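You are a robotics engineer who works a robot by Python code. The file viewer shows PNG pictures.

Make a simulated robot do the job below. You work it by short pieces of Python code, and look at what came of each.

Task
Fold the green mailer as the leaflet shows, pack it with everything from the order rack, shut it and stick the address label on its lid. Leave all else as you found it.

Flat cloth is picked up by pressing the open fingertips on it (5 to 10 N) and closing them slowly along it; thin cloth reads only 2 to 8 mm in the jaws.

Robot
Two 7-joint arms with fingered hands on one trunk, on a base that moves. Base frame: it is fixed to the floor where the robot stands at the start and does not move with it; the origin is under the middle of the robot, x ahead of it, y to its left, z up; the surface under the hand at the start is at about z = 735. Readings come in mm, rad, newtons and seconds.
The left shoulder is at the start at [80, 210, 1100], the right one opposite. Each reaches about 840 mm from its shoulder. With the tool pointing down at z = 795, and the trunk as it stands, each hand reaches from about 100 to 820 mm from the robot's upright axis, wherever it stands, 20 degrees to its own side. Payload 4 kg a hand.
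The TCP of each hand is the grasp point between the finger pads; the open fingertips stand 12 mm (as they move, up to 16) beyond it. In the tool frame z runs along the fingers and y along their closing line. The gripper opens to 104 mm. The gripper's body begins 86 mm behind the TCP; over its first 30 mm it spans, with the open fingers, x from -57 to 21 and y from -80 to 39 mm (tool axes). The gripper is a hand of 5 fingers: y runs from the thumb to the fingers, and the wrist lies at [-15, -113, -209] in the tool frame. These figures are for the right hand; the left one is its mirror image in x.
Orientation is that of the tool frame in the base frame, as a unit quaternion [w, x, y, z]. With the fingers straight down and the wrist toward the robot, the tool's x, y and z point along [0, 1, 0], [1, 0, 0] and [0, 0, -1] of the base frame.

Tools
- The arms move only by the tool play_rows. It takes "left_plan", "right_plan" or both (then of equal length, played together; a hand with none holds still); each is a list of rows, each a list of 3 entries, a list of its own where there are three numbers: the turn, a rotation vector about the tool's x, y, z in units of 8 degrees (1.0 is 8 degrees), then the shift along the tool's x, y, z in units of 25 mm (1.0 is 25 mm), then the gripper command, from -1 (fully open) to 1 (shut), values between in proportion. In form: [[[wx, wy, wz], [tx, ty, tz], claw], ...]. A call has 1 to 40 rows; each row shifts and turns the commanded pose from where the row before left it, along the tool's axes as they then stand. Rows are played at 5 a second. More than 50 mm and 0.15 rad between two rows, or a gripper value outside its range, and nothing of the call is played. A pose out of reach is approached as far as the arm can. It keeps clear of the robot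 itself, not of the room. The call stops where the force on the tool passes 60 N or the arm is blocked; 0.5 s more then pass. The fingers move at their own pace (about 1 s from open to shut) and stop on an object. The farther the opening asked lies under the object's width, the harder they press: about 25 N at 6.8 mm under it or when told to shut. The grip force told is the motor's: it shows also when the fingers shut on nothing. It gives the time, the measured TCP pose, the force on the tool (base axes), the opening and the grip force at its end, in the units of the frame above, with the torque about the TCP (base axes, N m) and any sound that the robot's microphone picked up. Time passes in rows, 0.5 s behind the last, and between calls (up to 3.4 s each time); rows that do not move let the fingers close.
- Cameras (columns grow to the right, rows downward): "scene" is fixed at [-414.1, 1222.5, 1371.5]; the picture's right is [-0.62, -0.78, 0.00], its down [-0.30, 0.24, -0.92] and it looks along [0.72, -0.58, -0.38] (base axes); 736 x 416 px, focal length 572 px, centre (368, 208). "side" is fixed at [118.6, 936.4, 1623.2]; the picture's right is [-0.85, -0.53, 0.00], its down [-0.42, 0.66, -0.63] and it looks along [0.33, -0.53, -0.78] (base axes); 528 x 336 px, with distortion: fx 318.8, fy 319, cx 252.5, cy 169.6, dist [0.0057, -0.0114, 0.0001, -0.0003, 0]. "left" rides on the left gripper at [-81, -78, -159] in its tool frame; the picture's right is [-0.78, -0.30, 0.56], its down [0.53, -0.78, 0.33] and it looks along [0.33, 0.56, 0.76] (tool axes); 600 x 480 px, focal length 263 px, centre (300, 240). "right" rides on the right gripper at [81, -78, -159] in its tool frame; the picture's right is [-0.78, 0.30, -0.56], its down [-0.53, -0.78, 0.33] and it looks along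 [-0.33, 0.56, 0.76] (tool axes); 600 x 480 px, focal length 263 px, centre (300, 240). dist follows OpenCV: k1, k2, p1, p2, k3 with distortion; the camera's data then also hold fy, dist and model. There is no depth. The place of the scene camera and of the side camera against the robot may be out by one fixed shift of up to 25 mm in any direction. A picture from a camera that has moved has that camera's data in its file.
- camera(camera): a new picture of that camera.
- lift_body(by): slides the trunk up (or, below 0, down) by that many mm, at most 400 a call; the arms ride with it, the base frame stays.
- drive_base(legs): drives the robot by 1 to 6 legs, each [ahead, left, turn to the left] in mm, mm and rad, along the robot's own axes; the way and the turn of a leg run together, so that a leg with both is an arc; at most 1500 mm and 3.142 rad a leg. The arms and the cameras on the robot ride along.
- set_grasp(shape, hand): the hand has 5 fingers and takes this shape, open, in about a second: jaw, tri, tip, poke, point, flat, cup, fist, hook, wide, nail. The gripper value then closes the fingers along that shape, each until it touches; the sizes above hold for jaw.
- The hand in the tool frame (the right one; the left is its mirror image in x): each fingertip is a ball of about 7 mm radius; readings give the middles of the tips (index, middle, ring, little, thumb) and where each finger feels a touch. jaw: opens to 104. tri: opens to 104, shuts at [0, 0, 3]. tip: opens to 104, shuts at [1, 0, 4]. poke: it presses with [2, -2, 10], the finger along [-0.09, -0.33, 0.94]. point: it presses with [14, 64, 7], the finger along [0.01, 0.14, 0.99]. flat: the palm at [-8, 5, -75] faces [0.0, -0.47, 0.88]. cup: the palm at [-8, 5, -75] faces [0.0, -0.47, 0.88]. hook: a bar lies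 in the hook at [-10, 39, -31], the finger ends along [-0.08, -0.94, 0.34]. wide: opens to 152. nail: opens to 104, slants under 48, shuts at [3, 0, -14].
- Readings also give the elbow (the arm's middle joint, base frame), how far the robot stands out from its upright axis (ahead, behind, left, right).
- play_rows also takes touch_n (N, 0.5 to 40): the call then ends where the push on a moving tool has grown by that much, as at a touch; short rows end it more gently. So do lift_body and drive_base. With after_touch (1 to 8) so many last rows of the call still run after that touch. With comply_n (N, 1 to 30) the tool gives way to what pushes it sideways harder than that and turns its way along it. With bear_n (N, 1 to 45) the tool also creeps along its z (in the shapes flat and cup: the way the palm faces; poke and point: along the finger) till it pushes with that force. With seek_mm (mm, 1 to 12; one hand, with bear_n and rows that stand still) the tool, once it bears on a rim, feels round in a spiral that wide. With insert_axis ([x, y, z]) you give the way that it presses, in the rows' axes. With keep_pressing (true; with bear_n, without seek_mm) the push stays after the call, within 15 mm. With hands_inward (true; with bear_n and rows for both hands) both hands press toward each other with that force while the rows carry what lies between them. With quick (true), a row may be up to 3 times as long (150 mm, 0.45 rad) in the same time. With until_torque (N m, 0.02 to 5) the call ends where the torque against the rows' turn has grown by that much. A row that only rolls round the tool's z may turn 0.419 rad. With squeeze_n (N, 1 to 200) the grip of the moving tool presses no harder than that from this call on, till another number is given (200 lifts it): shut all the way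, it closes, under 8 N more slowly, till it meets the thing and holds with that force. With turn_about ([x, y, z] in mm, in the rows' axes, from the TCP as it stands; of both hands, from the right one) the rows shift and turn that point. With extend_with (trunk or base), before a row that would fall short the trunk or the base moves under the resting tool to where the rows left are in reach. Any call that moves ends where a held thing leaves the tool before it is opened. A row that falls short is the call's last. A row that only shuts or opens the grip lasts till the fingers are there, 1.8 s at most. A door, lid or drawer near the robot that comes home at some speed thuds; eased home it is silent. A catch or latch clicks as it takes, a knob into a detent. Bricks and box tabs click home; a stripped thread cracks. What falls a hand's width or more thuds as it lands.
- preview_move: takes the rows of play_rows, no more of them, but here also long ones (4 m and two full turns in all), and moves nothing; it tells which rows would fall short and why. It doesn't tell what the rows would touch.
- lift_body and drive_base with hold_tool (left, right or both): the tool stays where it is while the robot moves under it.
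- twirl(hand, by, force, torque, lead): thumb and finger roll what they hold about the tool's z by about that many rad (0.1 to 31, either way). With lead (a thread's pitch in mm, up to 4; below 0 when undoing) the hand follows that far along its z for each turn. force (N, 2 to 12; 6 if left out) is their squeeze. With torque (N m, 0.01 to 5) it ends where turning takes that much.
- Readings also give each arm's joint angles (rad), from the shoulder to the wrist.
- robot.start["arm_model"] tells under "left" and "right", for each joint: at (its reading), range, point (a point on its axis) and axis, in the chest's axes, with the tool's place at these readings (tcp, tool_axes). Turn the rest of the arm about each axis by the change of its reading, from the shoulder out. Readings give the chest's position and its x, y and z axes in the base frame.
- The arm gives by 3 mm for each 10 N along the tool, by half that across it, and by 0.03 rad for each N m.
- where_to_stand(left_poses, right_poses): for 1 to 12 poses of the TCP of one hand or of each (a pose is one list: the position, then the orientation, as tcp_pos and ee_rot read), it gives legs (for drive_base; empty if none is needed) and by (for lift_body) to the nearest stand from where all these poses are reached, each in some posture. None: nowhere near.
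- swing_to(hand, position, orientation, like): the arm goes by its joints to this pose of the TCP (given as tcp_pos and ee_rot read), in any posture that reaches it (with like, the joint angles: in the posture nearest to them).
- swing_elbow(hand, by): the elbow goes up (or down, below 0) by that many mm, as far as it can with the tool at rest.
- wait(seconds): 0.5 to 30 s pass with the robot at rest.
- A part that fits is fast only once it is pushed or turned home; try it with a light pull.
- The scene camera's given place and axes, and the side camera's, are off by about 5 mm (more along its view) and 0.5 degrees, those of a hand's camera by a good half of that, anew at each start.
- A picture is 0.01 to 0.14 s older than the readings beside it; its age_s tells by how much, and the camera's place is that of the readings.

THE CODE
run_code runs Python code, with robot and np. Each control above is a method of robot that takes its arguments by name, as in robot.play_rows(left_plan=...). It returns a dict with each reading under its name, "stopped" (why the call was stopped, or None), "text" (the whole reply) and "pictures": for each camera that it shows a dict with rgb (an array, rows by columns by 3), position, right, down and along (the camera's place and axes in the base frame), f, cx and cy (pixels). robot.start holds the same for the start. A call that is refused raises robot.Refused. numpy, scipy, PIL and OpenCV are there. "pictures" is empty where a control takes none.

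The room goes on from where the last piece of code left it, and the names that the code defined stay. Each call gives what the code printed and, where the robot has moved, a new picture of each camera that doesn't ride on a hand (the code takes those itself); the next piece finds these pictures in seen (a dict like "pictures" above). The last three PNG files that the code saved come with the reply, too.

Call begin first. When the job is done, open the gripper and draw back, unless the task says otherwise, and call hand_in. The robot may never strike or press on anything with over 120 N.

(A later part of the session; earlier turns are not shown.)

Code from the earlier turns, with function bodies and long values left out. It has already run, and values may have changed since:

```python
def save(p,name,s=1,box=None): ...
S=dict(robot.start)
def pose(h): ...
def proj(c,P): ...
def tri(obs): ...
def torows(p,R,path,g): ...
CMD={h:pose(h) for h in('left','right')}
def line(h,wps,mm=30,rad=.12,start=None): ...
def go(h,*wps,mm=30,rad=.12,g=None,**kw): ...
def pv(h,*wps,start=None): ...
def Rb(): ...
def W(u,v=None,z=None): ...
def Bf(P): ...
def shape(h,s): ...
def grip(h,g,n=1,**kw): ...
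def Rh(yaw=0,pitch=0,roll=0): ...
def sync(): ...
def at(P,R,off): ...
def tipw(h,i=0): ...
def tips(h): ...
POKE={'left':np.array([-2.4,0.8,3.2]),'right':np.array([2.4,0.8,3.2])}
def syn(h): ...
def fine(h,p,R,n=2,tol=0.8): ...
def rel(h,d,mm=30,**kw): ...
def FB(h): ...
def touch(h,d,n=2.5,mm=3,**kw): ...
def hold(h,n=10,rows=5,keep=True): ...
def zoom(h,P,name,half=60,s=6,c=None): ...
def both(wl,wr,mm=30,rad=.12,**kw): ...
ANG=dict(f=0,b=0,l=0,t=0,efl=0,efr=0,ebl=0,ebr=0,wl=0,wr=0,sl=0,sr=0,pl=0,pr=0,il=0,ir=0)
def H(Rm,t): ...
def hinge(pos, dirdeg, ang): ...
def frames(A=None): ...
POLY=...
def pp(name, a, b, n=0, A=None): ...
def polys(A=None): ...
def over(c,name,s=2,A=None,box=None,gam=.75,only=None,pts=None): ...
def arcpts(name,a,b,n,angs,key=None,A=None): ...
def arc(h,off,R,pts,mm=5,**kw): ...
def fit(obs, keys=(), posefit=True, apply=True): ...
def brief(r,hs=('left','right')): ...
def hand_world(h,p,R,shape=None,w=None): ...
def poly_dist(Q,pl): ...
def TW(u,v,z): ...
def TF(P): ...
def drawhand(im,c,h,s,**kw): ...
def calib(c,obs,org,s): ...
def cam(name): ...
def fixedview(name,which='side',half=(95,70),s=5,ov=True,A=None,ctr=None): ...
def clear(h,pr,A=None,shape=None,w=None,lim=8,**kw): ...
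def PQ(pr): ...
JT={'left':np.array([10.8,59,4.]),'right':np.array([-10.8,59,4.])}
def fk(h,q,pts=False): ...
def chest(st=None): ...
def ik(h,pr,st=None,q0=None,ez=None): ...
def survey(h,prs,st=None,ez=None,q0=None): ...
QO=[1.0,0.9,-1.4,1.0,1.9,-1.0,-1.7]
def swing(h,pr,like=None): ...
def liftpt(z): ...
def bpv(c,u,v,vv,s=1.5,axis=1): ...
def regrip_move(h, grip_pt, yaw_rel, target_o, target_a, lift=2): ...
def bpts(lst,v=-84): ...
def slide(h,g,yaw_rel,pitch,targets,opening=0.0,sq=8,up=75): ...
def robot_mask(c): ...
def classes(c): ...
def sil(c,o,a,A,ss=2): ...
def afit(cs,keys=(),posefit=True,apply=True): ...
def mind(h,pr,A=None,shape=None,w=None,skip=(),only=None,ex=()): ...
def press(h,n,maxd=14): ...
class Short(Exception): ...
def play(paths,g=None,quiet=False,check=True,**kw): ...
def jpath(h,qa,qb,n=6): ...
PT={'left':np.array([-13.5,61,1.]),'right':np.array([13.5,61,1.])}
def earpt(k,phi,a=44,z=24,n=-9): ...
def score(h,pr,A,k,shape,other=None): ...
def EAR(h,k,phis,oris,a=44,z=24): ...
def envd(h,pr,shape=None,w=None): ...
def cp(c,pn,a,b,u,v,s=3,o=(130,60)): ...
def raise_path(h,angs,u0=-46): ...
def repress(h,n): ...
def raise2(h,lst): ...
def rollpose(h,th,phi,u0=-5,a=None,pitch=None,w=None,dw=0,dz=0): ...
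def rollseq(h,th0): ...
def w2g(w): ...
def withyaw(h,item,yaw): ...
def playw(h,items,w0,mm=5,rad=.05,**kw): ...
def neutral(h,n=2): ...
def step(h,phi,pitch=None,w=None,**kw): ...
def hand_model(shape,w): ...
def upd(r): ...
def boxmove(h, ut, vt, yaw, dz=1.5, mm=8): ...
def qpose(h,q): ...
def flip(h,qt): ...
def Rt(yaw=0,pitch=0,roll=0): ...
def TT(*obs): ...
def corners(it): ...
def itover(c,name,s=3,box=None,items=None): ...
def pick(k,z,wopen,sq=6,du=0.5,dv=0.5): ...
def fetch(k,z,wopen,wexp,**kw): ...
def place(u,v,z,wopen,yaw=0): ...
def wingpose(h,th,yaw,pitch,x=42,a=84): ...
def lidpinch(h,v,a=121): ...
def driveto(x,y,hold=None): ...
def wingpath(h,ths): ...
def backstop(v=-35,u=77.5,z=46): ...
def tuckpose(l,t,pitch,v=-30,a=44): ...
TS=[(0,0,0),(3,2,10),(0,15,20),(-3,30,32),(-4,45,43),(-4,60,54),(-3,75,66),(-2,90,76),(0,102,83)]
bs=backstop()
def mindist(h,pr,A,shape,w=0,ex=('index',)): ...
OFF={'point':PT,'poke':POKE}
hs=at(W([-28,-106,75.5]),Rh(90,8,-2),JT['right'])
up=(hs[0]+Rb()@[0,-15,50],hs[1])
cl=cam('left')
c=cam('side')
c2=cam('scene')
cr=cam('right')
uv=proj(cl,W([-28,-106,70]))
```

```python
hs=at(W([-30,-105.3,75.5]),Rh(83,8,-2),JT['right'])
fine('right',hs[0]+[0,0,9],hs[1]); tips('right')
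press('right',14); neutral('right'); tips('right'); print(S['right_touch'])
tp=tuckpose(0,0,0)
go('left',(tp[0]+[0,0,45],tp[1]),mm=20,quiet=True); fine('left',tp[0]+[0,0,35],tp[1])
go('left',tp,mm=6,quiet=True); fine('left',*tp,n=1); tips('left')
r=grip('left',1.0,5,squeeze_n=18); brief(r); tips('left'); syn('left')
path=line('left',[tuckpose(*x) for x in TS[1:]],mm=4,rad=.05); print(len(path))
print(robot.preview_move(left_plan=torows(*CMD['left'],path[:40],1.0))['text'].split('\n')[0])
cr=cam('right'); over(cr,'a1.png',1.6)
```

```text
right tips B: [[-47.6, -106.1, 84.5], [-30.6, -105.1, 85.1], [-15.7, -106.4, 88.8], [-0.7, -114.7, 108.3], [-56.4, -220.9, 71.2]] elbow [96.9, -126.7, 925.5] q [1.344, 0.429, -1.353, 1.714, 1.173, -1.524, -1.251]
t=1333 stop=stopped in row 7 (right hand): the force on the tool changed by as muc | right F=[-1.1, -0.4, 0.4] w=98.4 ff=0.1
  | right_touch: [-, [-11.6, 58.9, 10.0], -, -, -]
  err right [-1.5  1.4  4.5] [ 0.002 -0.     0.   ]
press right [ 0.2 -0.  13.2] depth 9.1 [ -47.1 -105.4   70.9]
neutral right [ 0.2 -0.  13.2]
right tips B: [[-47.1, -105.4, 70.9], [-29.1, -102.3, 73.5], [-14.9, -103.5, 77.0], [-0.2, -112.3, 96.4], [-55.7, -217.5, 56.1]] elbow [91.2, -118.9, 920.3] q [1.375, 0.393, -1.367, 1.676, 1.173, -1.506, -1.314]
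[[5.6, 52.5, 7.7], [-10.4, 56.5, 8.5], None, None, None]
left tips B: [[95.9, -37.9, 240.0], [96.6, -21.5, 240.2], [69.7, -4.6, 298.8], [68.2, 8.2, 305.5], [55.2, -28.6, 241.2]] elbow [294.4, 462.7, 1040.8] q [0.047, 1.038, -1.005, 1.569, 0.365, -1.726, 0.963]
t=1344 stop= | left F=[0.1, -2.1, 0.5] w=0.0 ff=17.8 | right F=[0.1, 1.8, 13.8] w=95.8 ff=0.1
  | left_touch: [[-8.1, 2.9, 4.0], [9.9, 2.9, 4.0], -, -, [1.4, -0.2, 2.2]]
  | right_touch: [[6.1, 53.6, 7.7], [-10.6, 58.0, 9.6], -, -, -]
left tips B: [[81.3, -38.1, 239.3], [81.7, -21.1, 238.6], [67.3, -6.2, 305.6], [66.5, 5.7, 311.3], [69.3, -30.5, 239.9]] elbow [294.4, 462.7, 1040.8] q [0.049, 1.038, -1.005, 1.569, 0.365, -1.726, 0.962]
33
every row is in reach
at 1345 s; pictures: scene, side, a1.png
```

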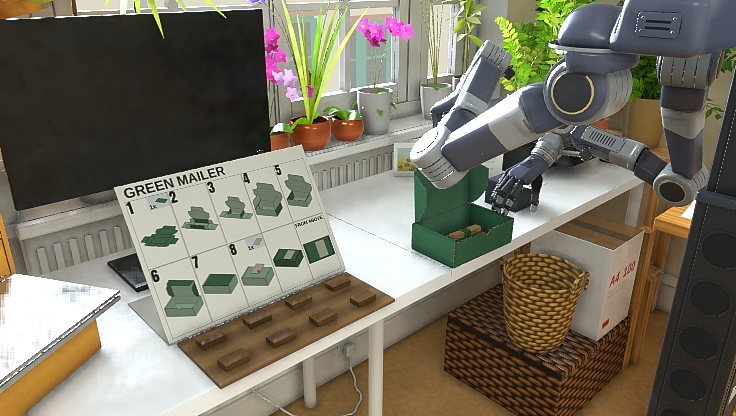

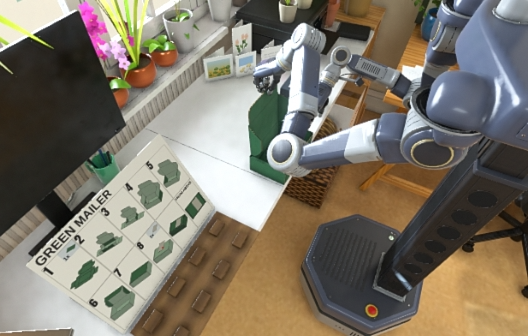

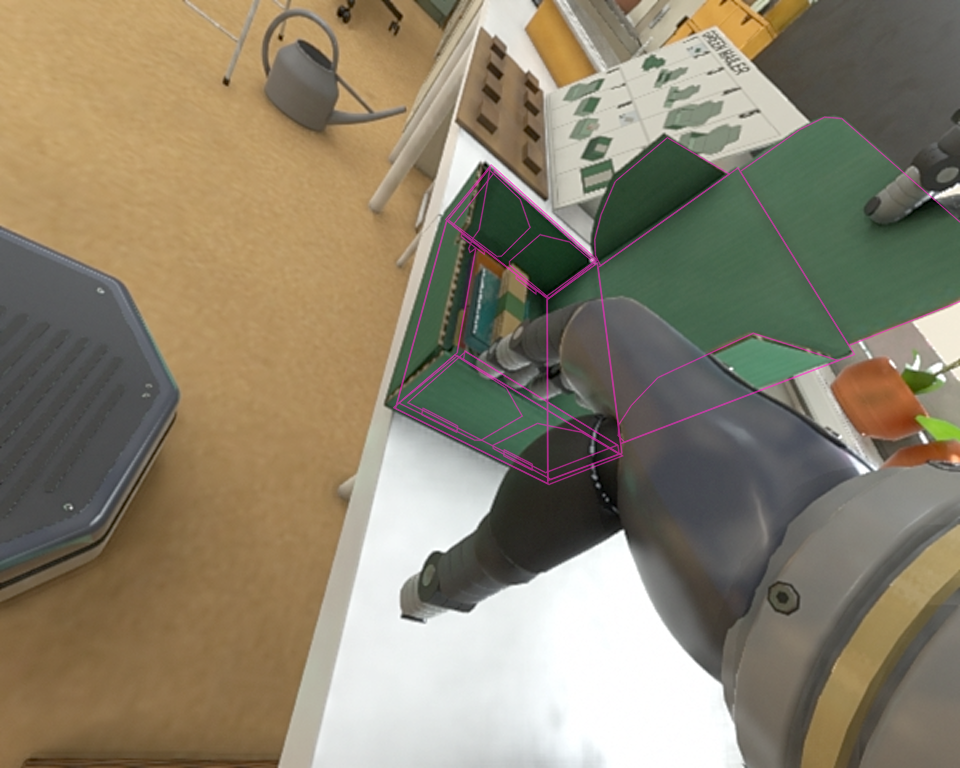

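```python
path=line('left',[tuckpose(*x) for x in TS[1:6]],mm=3,rad=.04)
r=play({'left':path}); print(FB('right')); tips('left')
ANG.update(l=-4,t=60)
cl=cam('left'); c=cam('side'); c2=cam('scene'); cr=cam('right')
over(cr,'a1.png',1.6); over(cl,'a2.png',1.6); over(c2,'a3.png',4,None,(370,110,580,300))
```

```text
t=1352 stop= | left F=[-1.0, -0.2, 11.1] w=0.0 ff=18.3
  | left_touch: [[-9.6, 4.0, 3.3], [8.4, 3.4, 3.0], -, -, [0.8, 0.6, 4.1]]
  | right_touch: [[5.7, 53.0, 8.4], [-10.7, 58.0, 9.4], -, -, -]
  err left [-1.2  2.3  5.2] [-0.01  -0.012 -0.003]
[ 1.9  0.2 14.9]
left tips B: [[50.6, -37.9, 232.3], [52.2, -20.2, 232.0], [-14.4, -1.6, 262.2], [-17.9, 9.5, 264.8], [42.0, -27.5, 222.8]] elbow [216.0, 517.9, 972.5] q [0.361, 0.707, -1.82, 1.791, -0.916, -1.489, 1.573]
at 1353 s; pictures: scene, side, a1.png, a2.png, a3.png
```

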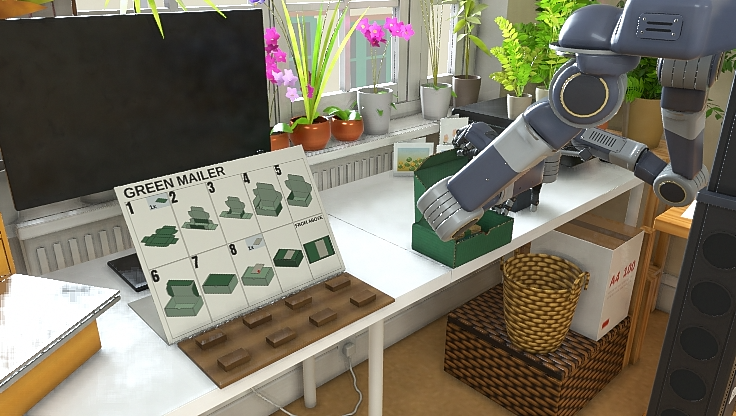

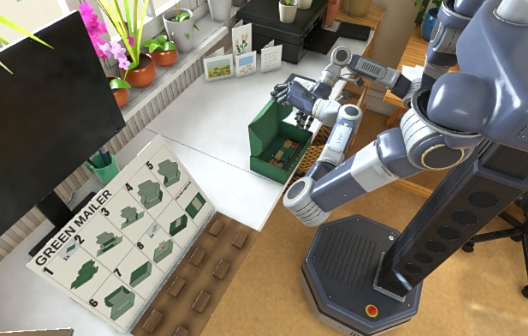

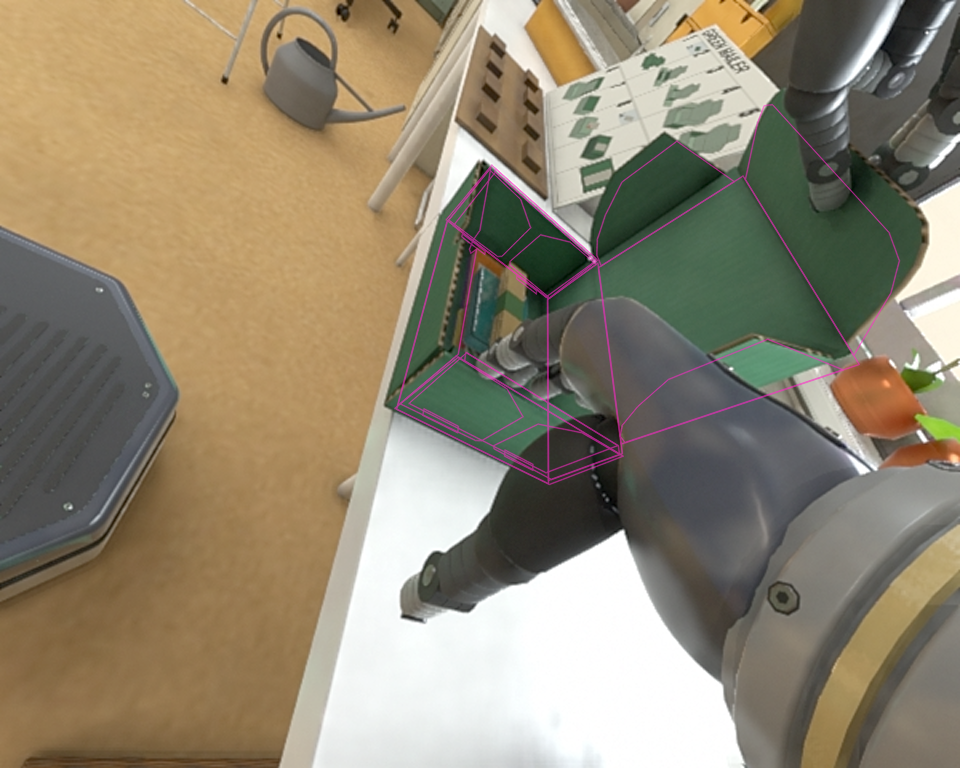

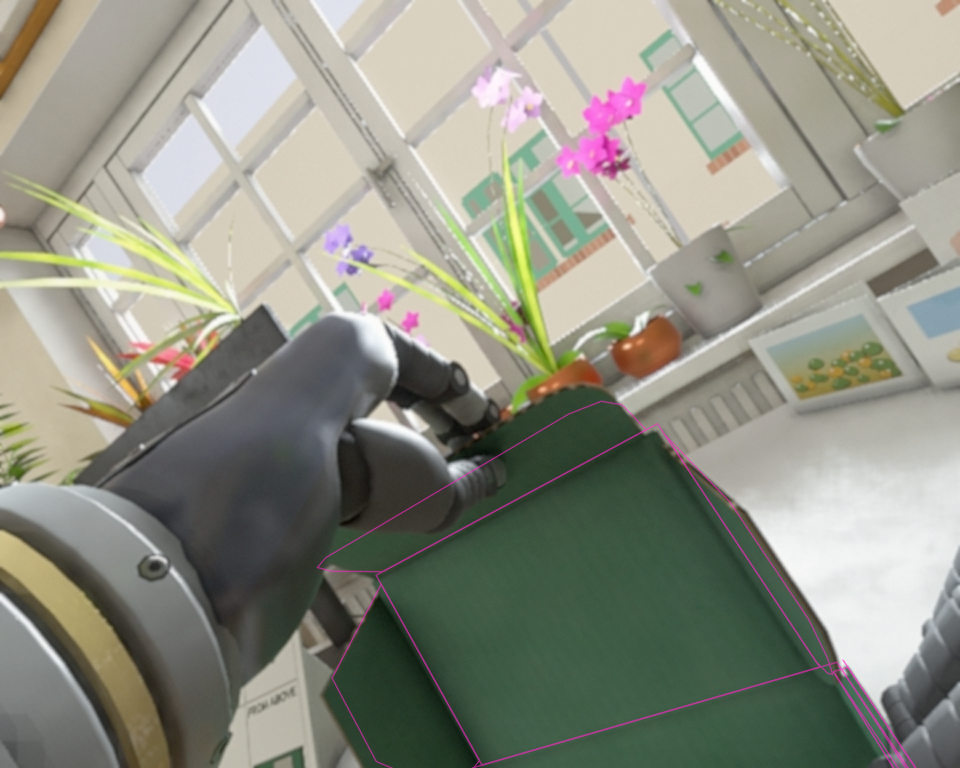

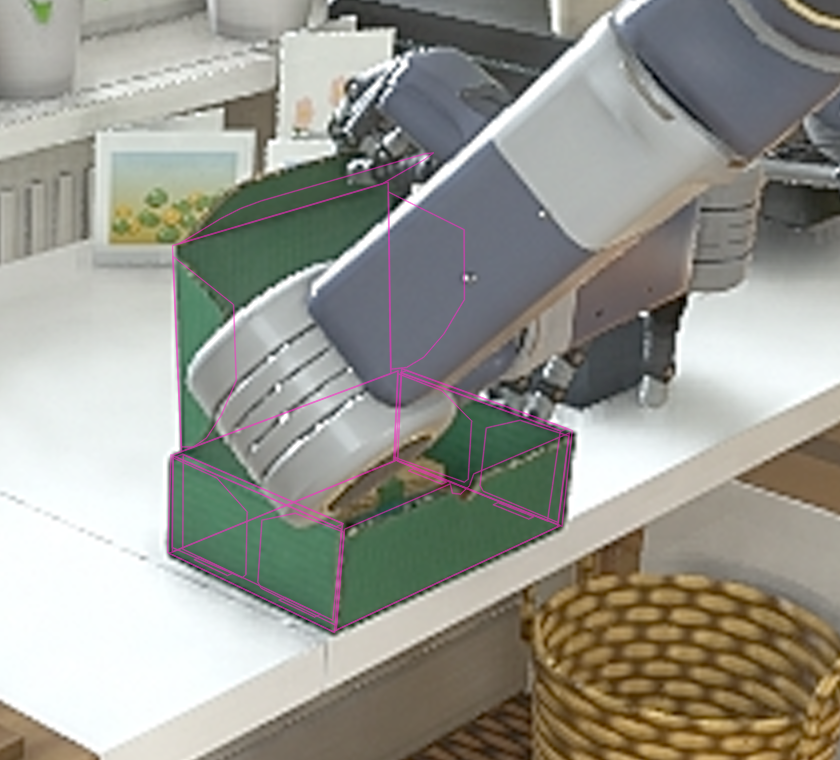

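```python
ANG.update(t=50)
afit([c,c2,cr,cl],['l','t'],posefit=False)
Fm=frames()['t']; pin=Bf((tipw('left',0)+tipw('left',1))/4+tipw('left',4)/2); print('pinch in flap frame',np.round((pin-Fm[:3,3])@Fm[:3,:3],1))
r=play({'left':line('left',[tuckpose(*x) for x in TS[6:8]],mm=3,rad=.04)}); print(FB('right')); tips('left')
ANG.update(l=-2,t=82)
cl=cam('left'); c=cam('side'); c2=cam('scene'); cr=cam('right')
afit([c,c2,cr,cl],['l','t'],posefit=False)
Fm=frames()['t']; pin=Bf((tipw('left',0)+tipw('left',1))/4+tipw('left',4)/2); print('pinch in flap frame',np.round((pin-Fm[:3,3])@Fm[:3,:3],1))
over(cr,'a1.png',1.6); over(cl,'a2.png',1.6); over(c2,'a3.png',4,None,(370,110,580,300))
```

```text
afit shift [0. 0. 0.] {'l': 0.5, 't': 43.6} cost 5102->3169
box in table frame [-108.9  -30.7    0. ] yaw 1.8
pinch in flap frame [ 41.  -28.3  -2.5]
t=1358 stop= | left F=[-1.7, -0.2, 3.6] w=0.0 ff=17.7
  | left_touch: [[-8.9, 1.4, 3.6], [9.1, 1.8, 4.1], -, -, [0.3, -2.2, 3.5]]
  | right_touch: [[6.1, 52.6, 8.0], [-11.0, 57.8, 10.0], -, -, -]
  err left [-1.7  2.   1. ] [-0.006 -0.002 -0.001]
[ 0.7  1.1 14. ]
left tips B: [[33.1, -36.3, 204.9], [33.5, -19.4, 205.4], [-37.0, -2.2, 211.1], [-41.3, 8.8, 212.2], [30.4, -27.2, 193.5]] elbow [213.9, 501.3, 965.2] q [0.305, 0.658, -2.014, 1.459, -1.34, -1.655, 1.929]
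afit shift [0. 0. 0.] {'l': 0.5, 't': 87.0} cost 5766->4276
box in table frame [-108.9  -30.7    0. ] yaw 1.8
pinch in flap frame [ 40.6 -27.5  -0.7]
at 1358 s; pictures: scene, side, a1.png, a2.png, a3.png
```

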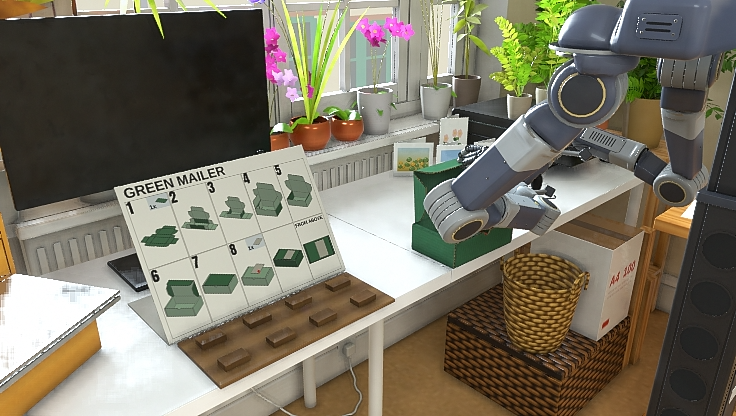

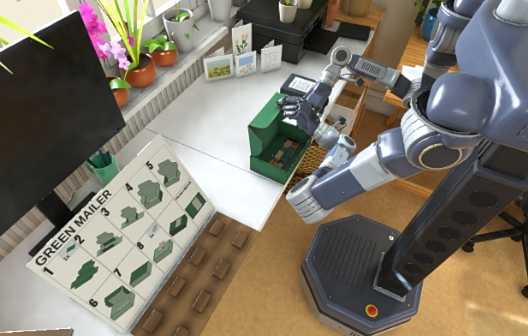

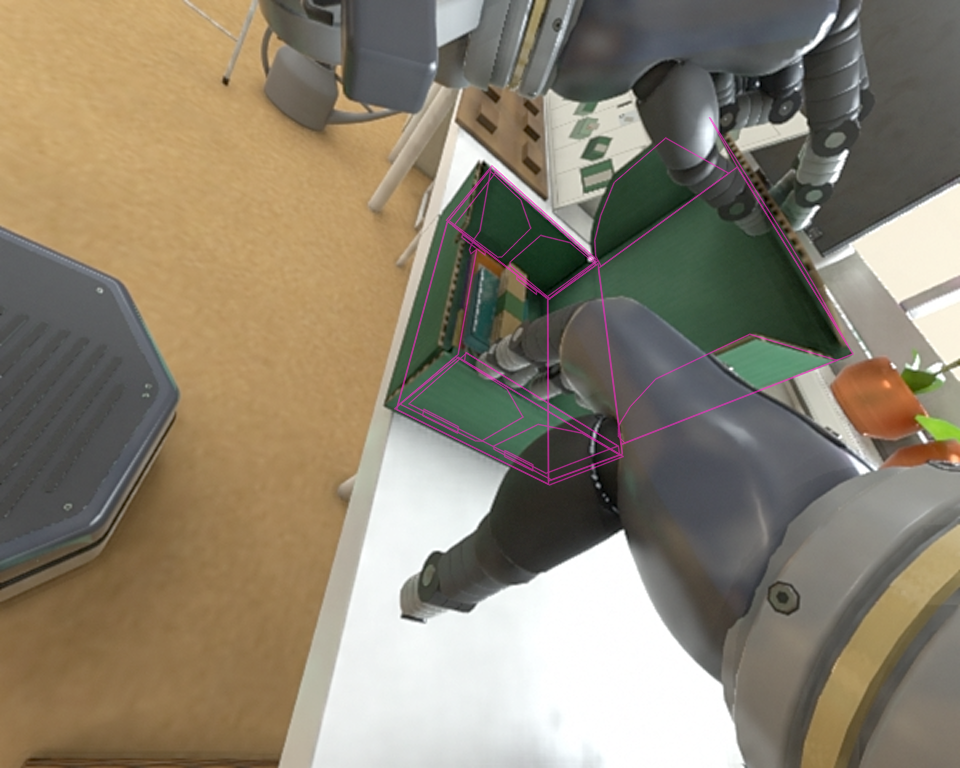

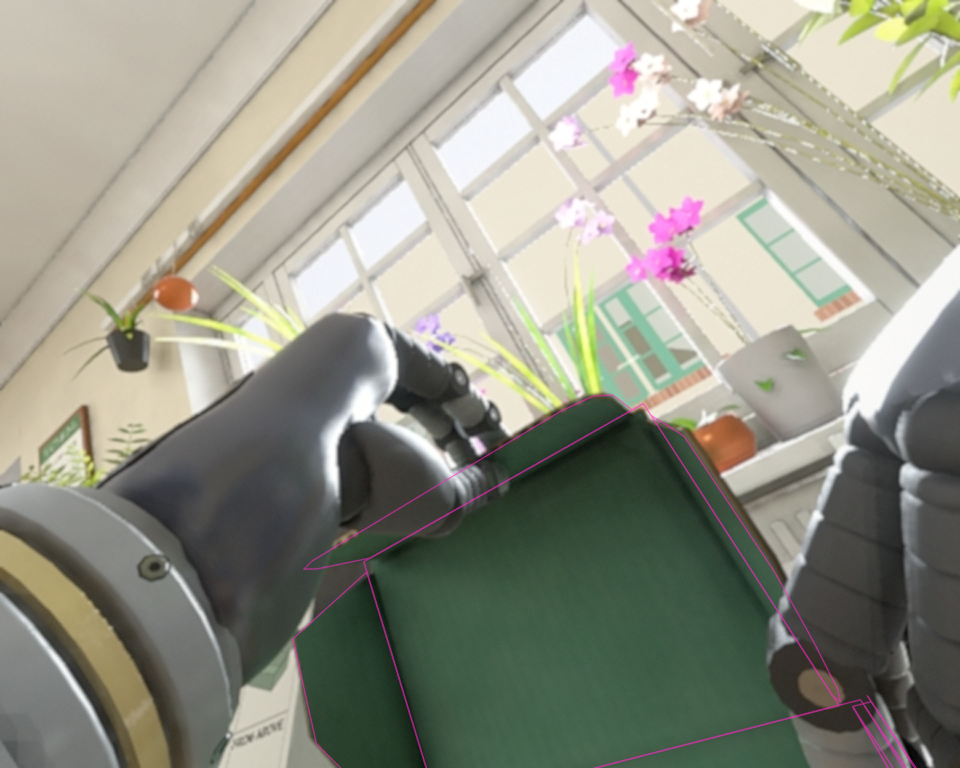

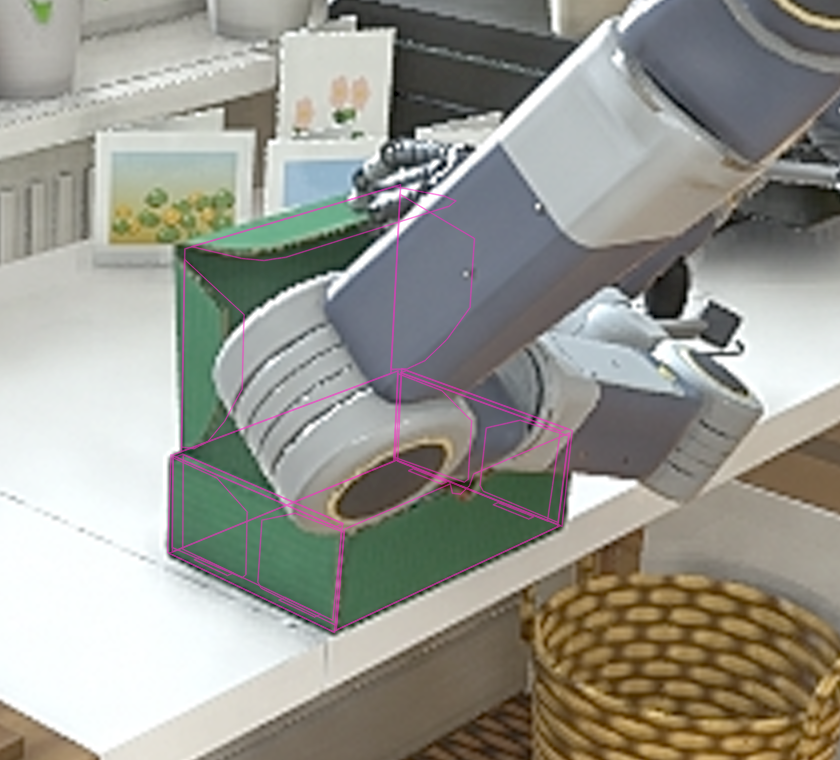

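```python
r=play({'left':line('left',[tuckpose(0,101,82,a=42)],mm=3,rad=.04)})
ANG.update(l=0,t=99)
cr=cam('right'); over(cr,'a1.png',1.6)
r=play({'left':line('left',[tuckpose(0,90,76,a=41),tuckpose(0,75,68,a=41),tuckpose(0,62,60,a=41)],mm=4,rad=.05)})
for w in (5,12,24): grip('left',w2g(w),2,squeeze_n=200)
syn('left'); p,R=CMD['left']; go('left',(p-R[:,2]*50,R),mm=8,quiet=True)
go('left',(W([-25,-30,290]),Rh(0,30)),(W([-5,-30,295]),Rh(0,5)),mm=15)
upd(robot.wait(seconds=.5))
ANG.update(l=0,t=60)
cl=cam('left'); c=cam('side'); c2=cam('scene'); cr=cam('right')
afit([c,c2,cr,cl],['l','t','wl','wr'])
over(cr,'a2.png',1.6); over(cl,'a3.png',1.6); print(FB('right')); tips('right')
```

```text
t=1362 stop= | left F=[-1.1, -0.5, 4.7] w=0.0 ff=18.3
  | left_touch: [[-9.1, 1.8, 4.0], [10.2, 2.3, 3.9], -, -, [1.6, -1.5, 2.3]]
  | right_touch: [[6.3, 52.8, 8.2], [-11.1, 58.5, 9.9], -, -, -]
  err left [-1.4  2.2  2. ] [-0.005 -0.007  0.001]
t=1365 stop= | left F=[-0.9, -2.7, 0.4] w=0.0 ff=17.7
  | left_touch: [[-8.2, 1.3, 3.3], [11.9, 1.0, 2.6], -, -, [2.2, -2.1, 2.3]]
  | right_touch: [[6.0, 53.8, 8.7], [-10.9, 60.0, 9.6], -, -, -]
  err left [0.  0.8 0.5] [-0.001  0.005 -0.003]
t=1373 stop= | left F=[-0.5, -0.8, -0.5] w=23.4 ff=0.1
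  | right_touch: [[6.1, 52.3, 7.4], [-10.9, 58.4, 8.8], -, -, -]
  err left [-0.5 -0.6 -1.4] [-0.     0.004  0.003]
afit shift [-1.   0.   0.8] {'l': -0.7, 't': 67.4, 'wl': 77.6, 'wr': 82.5} cost 5914->4736
box in table frame [-109.9  -30.6    0. ] yaw 2.6
[-0.1  0.3 13.9]
right tips B: [[-49.1, -106.3, 70.9], [-31.6, -103.5, 72.9], [-16.8, -104.2, 76.4], [-2.1, -113.3, 95.8], [-59.5, -217.4, 55.3]] elbow [91.1, -117.0, 922.0] q [1.382, 0.389, -1.368, 1.677, 1.169, -1.508, -1.316]
at 1374 s; pictures: scene, side, a1.png, a2.png, a3.png
```

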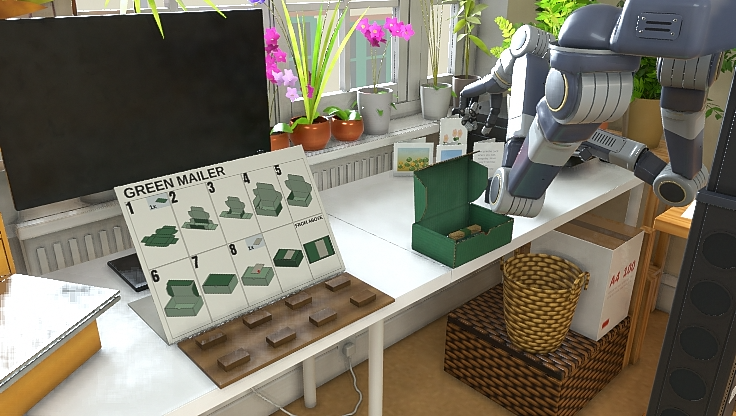

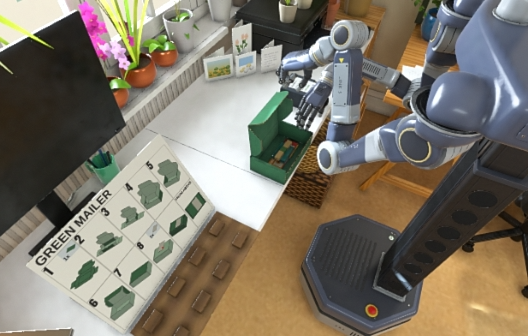

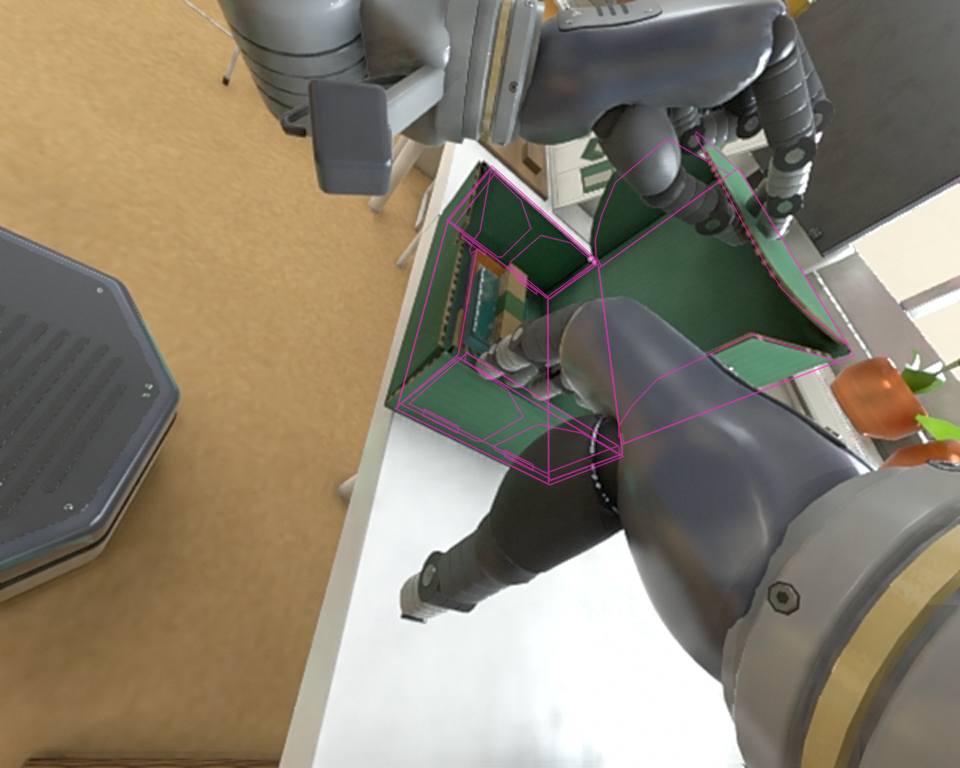

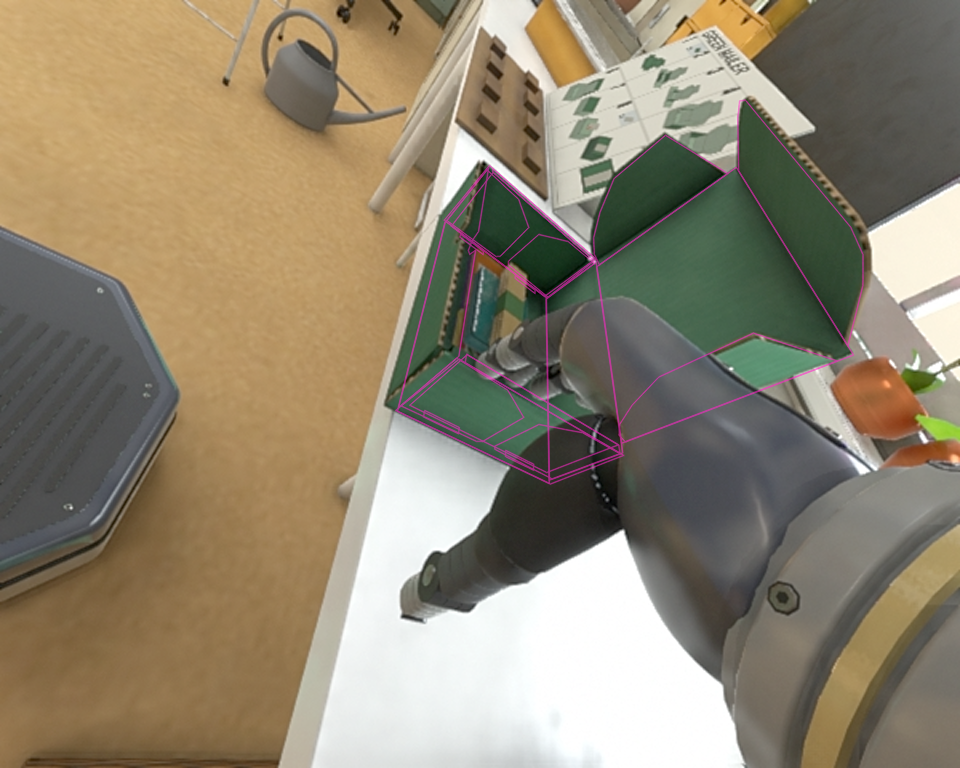

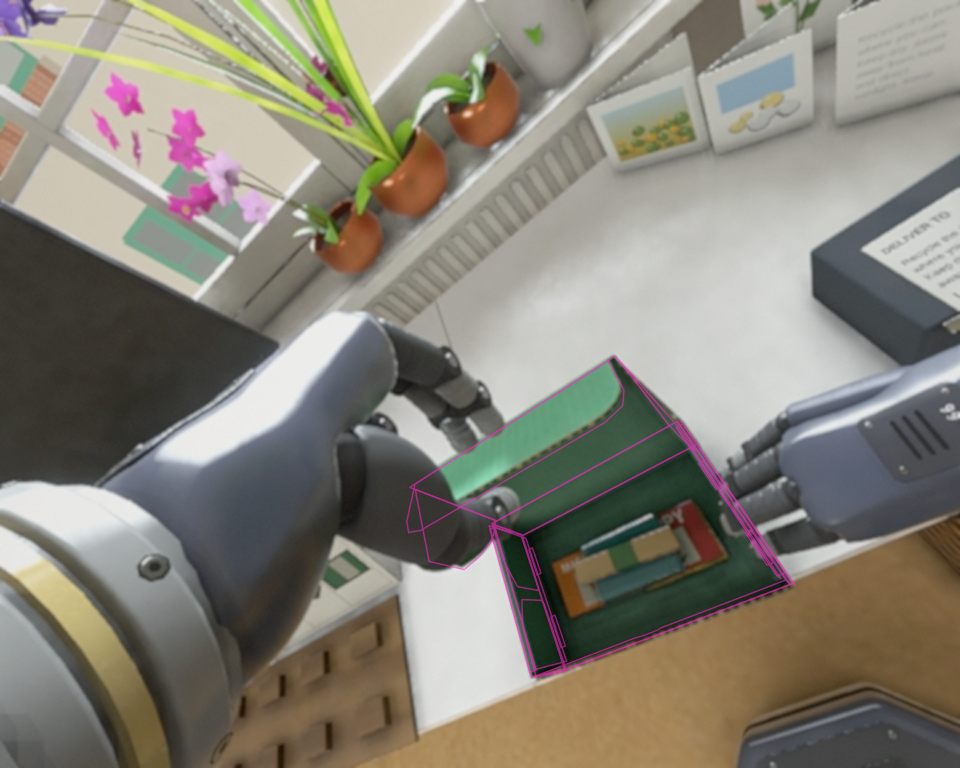

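```python
ANG.update(t=63,wl=79,wr=79)
syn('right'); rel('right',[0,0,16],mm=4,quiet=True); syn('right')
hs=at(W([-32,-109.5,74]),Rh(80,10,-2),JT['right'])
fine('right',hs[0]+[0,0,9],hs[1]); tips('right')
press('right',15); neutral('right'); tips('right'); print(S['right_touch'])
def closepose(l,t,v=-42,at_=42,af=26,pitch=None,w=None):
    A={'l':l,'t':t}; Tt=pp('t',at_,v,-8,A); F=pp('l',129.5-af,v,-8,A); d=F-Tt
    pt=np.degrees(np.arctan2(d[2],d[0])); D=np.linalg.norm(d)
    if pitch is not None: pt=pitch
    ww=D-14 if w is None else w; R=Rh(0,pt)
    return at(W(Tt),R,[0,-ww/2-7,3]),ww,A
for l,t in [(20,85),(30,88),(40,90),(50,95),(58,100),(62,104),(66,104)]:
    pr,w,A=closepose(l,t); print(l,t,'w %.0f'%w,'pitch %.0f'%np.degrees(np.arcsin((Rb().T@pr[1])[2,1])),'tip',np.round(pp('t',58,0,0,A),1))
```

```text
right tips B: [[-50.2, -108.6, 83.3], [-32.9, -111.1, 83.1], [-18.0, -112.4, 86.6], [-3.8, -122.2, 105.9], [-64.5, -223.8, 64.1]] elbow [80.8, -111.4, 919.0] q [1.449, 0.36, -1.374, 1.724, 1.155, -1.539, -1.302]
t=1381 stop=stopped in row 7 (right hand): the force on the tool changed by as muc | right F=[0.4, 0.2, 1.3] w=96.1 ff=0.0
  | right_touch: [-, [-7.9, 62.0, 13.1], -, -, -]
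  err right [-0.5  2.   7.8] [ 0.002 -0.    -0.   ]
press right [-1.2 -2.7 14.5] depth 10.1 [ -49.5 -107.3   73.8]
neutral right [-1.3 -1.5 15. ]
right tips B: [[-49.8, -107.5, 72.9], [-32.6, -108.6, 73.3], [-17.6, -111.3, 76.4], [-3.6, -121.8, 95.6], [-63.6, -222.0, 49.3]] elbow [76.4, -98.3, 915.1] q [1.482, 0.326, -1.381, 1.676, 1.166, -1.525, -1.379]
[None, [-6.7, 63.5, 11.0], None, None, None]
20 85 w 48 pitch -19 tip [-27.6   0.  176.1]
30 88 w 47 pitch -8 tip [-44.    0.  154.9]
40 90 w 46 pitch 4 tip [-56.5   0.  132.3]
50 95 w 45 pitch 17 tip [-62.2   0.  106.3]
58 100 w 43 pitch 28 tip [-62.    0.   85.4]
62 104 w 42 pitch 35 tip [-59.2   0.   75. ]
66 104 w 42 pitch 39 tip [-59.5   0.   66. ]
at 1386 s; pictures: scene, side
```

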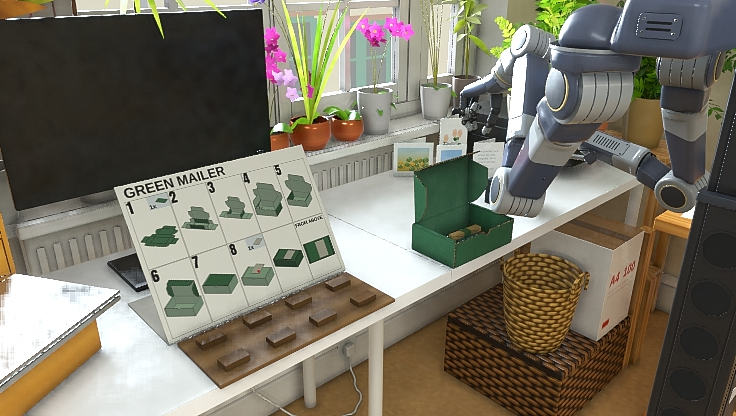

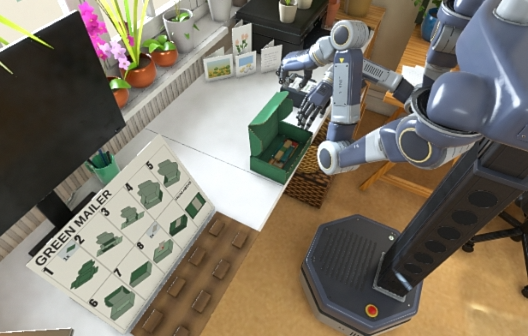

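```python
CS=[(0,63,-6),(4,69,-6),(10,76,-7),(16,82,-8),(22,86,-8),(30,88,-7),(40,90,4)]
rp=pose('right')
for l,t,p in CS:
    pr,w,A=closepose(l,t,pitch=p,w=46); Fm=frames(A)['l']; f=Bf(pr[0]+pr[1]@[0,30,3.5])
    print(l,t,np.round(Bf(pr[0])),'finger in lid frame',np.round((f-Fm[:3,3])@Fm[:3,:3],1),clear('left',pr,A,'tri',46,lim=12,other=(*rp,'jaw',96)))
grip('left',w2g(46),3)
p0=closepose(0,63,pitch=-6,w=46)[0]
pv('left',(p0[0]+[0,0,25],p0[1]),*[closepose(l,t,pitch=p,w=46)[0] for l,t,p in CS])
go('left',(p0[0]+[0,0,25],p0[1]),mm=15,quiet=True); fine('left',p0[0]+[0,0,12],p0[1])
r=play({'left':line('left',[closepose(l,t,pitch=p,w=46)[0] for l,t,p in CS],mm=3,rad=.04)}); print(FB('right')); tips('left')
ANG.update(l=40,t=90,wl=86,wr=86)
cl=cam('left'); c=cam('side'); c2=cam('scene'); cr=cam('right')
over(cr,'a1.png',1.6); over(cl,'a2.png',1.6); over(c2,'a3.png',4,None,(370,110,580,300))
```

```text
0 63 [ 71. -42. 223.] finger in lid frame [151. -42. -26.] t/thumb:-1
4 69 [ 57. -42. 216.] finger in lid frame [143.2 -42.  -23. ] t/thumb:-1
10 76 [ 40. -42. 206.] finger in lid frame [131.4 -42.  -19. ] t/thumb:-1 l/middle:10
16 82 [ 25. -42. 194.] finger in lid frame [120.3 -42.  -15. ] t/thumb:-0 l/middle:6
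22 86 [ 12. -42. 183.] finger in lid frame [111.8 -42.  -11.4] t/thumb:-0 l/middle:2
30 88 [ -3. -42. 168.] finger in lid frame [104.1 -42.   -7.2] l/middle:-2 t/thumb:-0
40 90 [-19. -42. 154.] finger in lid frame [103.5 -42.   -7.5] l/middle:-2 t/thumb:-0
9 every row is in reach
t=1403 stop= | left F=[9.6, 2.9, 14.3] w=47.7 ff=4.7
  | left_touch: [[-8.6, 30.7, 5.0], [8.9, 29.9, 4.7], -, -, [-1.0, -21.6, 8.3]]
  | right_touch: [-, [-7.3, 62.7, 11.8], -, -, -]
  err left [3.5 3.6 6.9] [-0.005 -0.028  0.008]
[-0.1  0.8 14.7]
left tips B: [[20.1, -46.9, 160.6], [20.0, -29.4, 160.7], [-27.9, -13.3, 220.6], [-28.4, -2.2, 226.2], [-40.6, -39.4, 154.7]] elbow [119.9, 376.7, 910.0] q [-0.607, 0.342, -0.241, 1.833, -0.44, -1.614, 0.689]
at 1403 s; pictures: scene, side, a1.png, a2.png, a3.png
```

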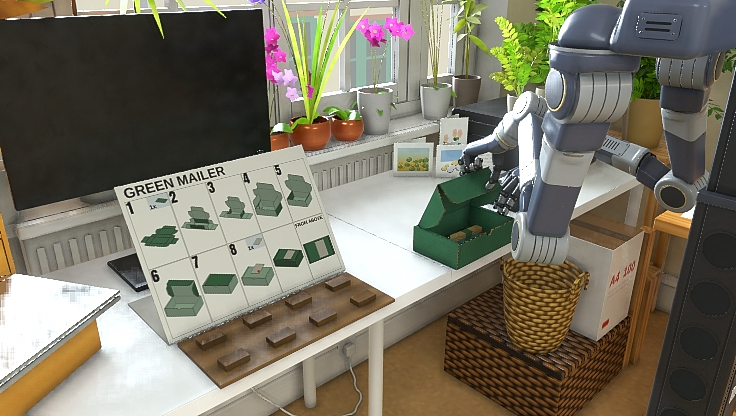

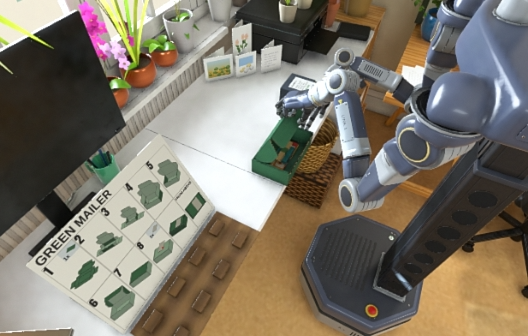

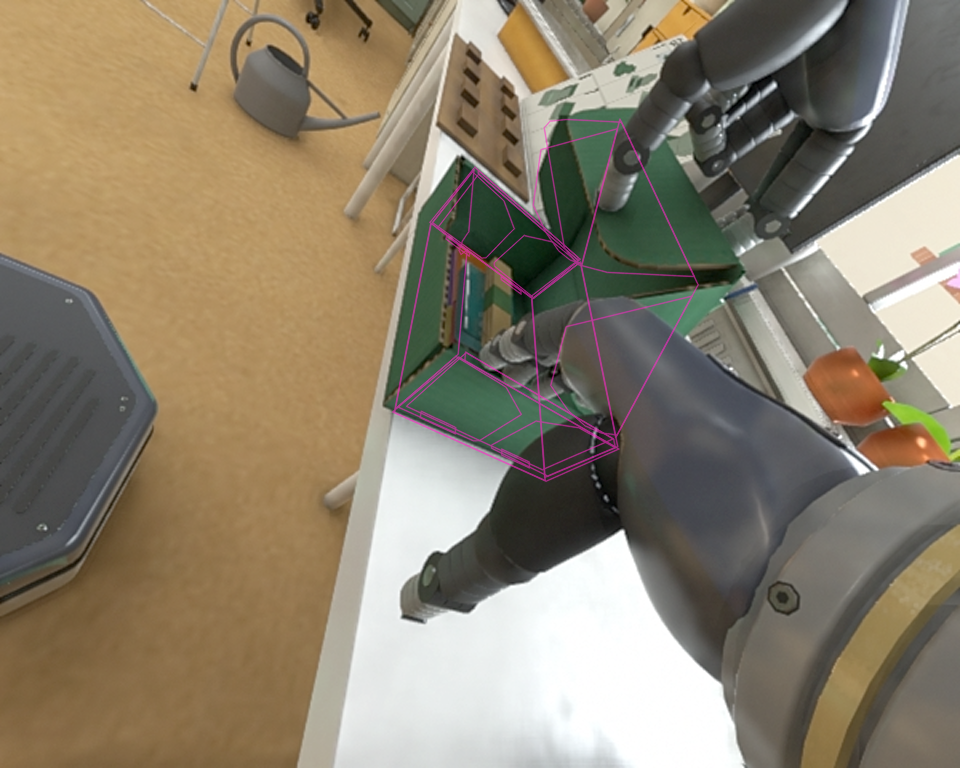

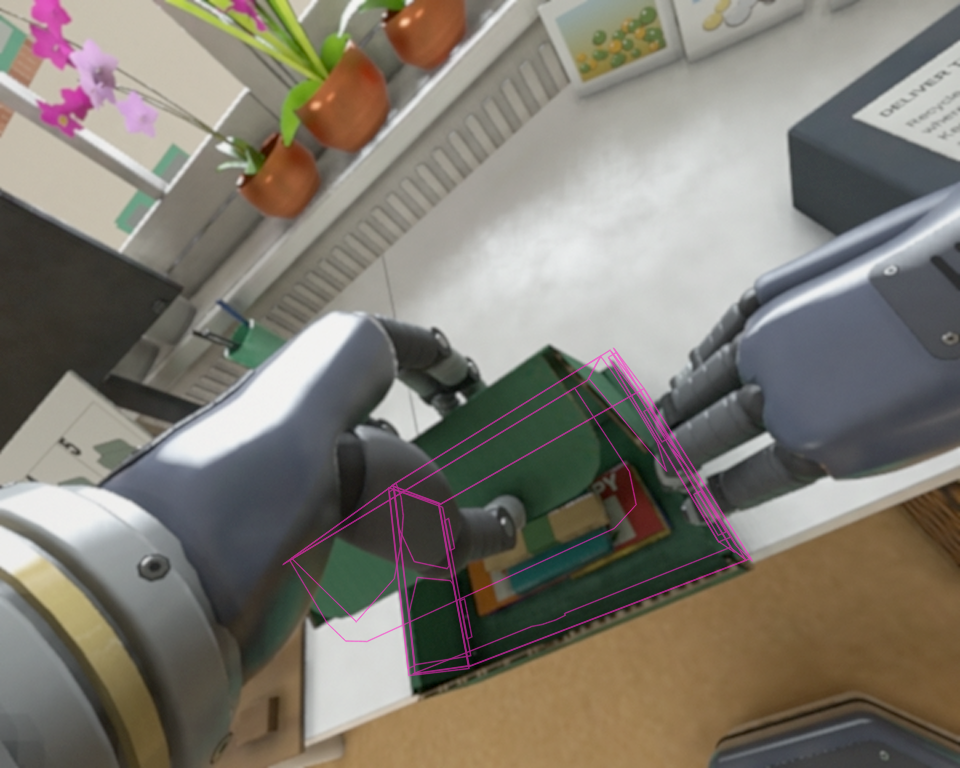

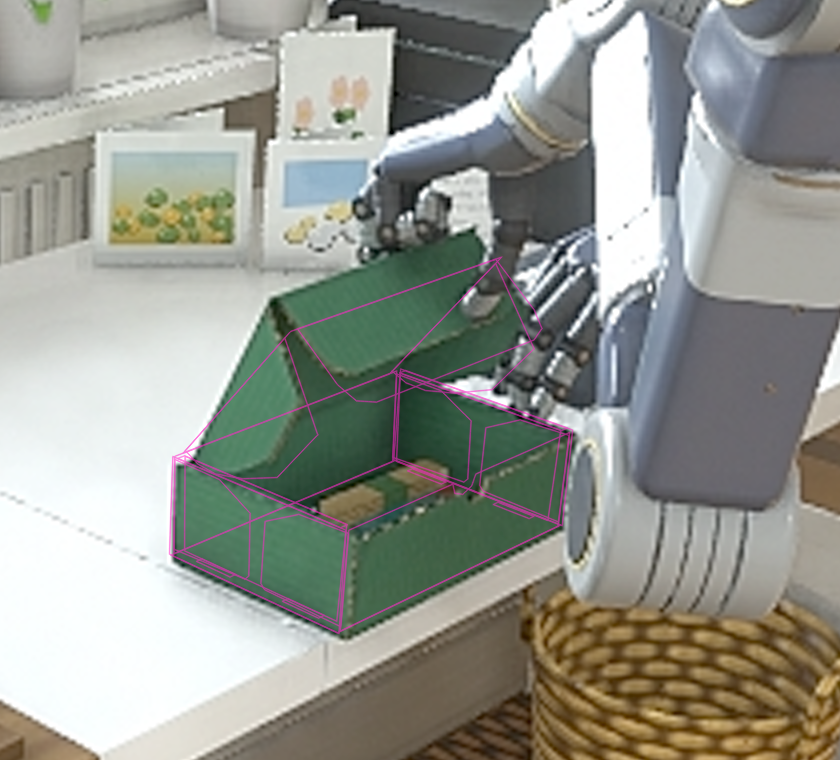

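```python
save(c2,'a1.png',9,(405,175,505,275)); 
ANG.update(l=30,t=92,wl=76,wr=76)
afit([c,c2,cr,cl],['l','t','wl','wr'])
over(cl,'a2.png',3,None,(170,190,490,450))
r=play({'left':line('left',[closepose(l,t,pitch=p,w=46)[0] for l,t,p in CS[5:1:-1]],mm=4,rad=.04)}); print(FB('right')); tips('right')
ANG.update(l=14,t=76)
cl=cam('left'); c=cam('side'); c2=cam('scene'); cr=cam('right')
afit([c,c2,cr,cl],['l','t','wl','wr'])
over(cl,'a3.png',1.6)
```

```text
afit shift [-8.1  3.7  1.5] {'l': 28.6, 't': 99.4, 'wl': 80.6, 'wr': 76.0} cost 6347->3491
box in table frame [-118.   -26.8    0. ] yaw 4.1
t=1408 stop=stopped in row 13 (left hand): the held thing left the tool; the comma | left F=[0.5, -0.7, 1.0] w=46.7 ff=0.0
  | left_touch: [-, -, -, -, [0.1, -29.1, 8.8]]
  | right_touch: [-, [-7.1, 55.8, 12.6], -, -, -]
  err left [-29.9  -2.4 -24.6] [-0.002  0.017 -0.001]
Traceback (most recent call last):
  File "code171", line 6, in <module>
    r=play({'left':line('left',[closepose(l,t,pitch=p,w=46)[0] for l,t,p in CS[5:1:-1]],mm=4,rad=.04)}); print(FB('right')); tips('right')
  File "code68", line 15, in play
    if r['stopped'] and not any(k in kw for k in('touch_n','until_torque')): raise Short(r['stopped'])
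                                                                             ^^^^^^^^^^^^^^^^^^^^^^^^^
Short: stopped in row 13 (left hand): the held thing left the tool; the commanded pose is now the measured one
at 1408 s; pictures: scene, side, a1.png, a2.png
```

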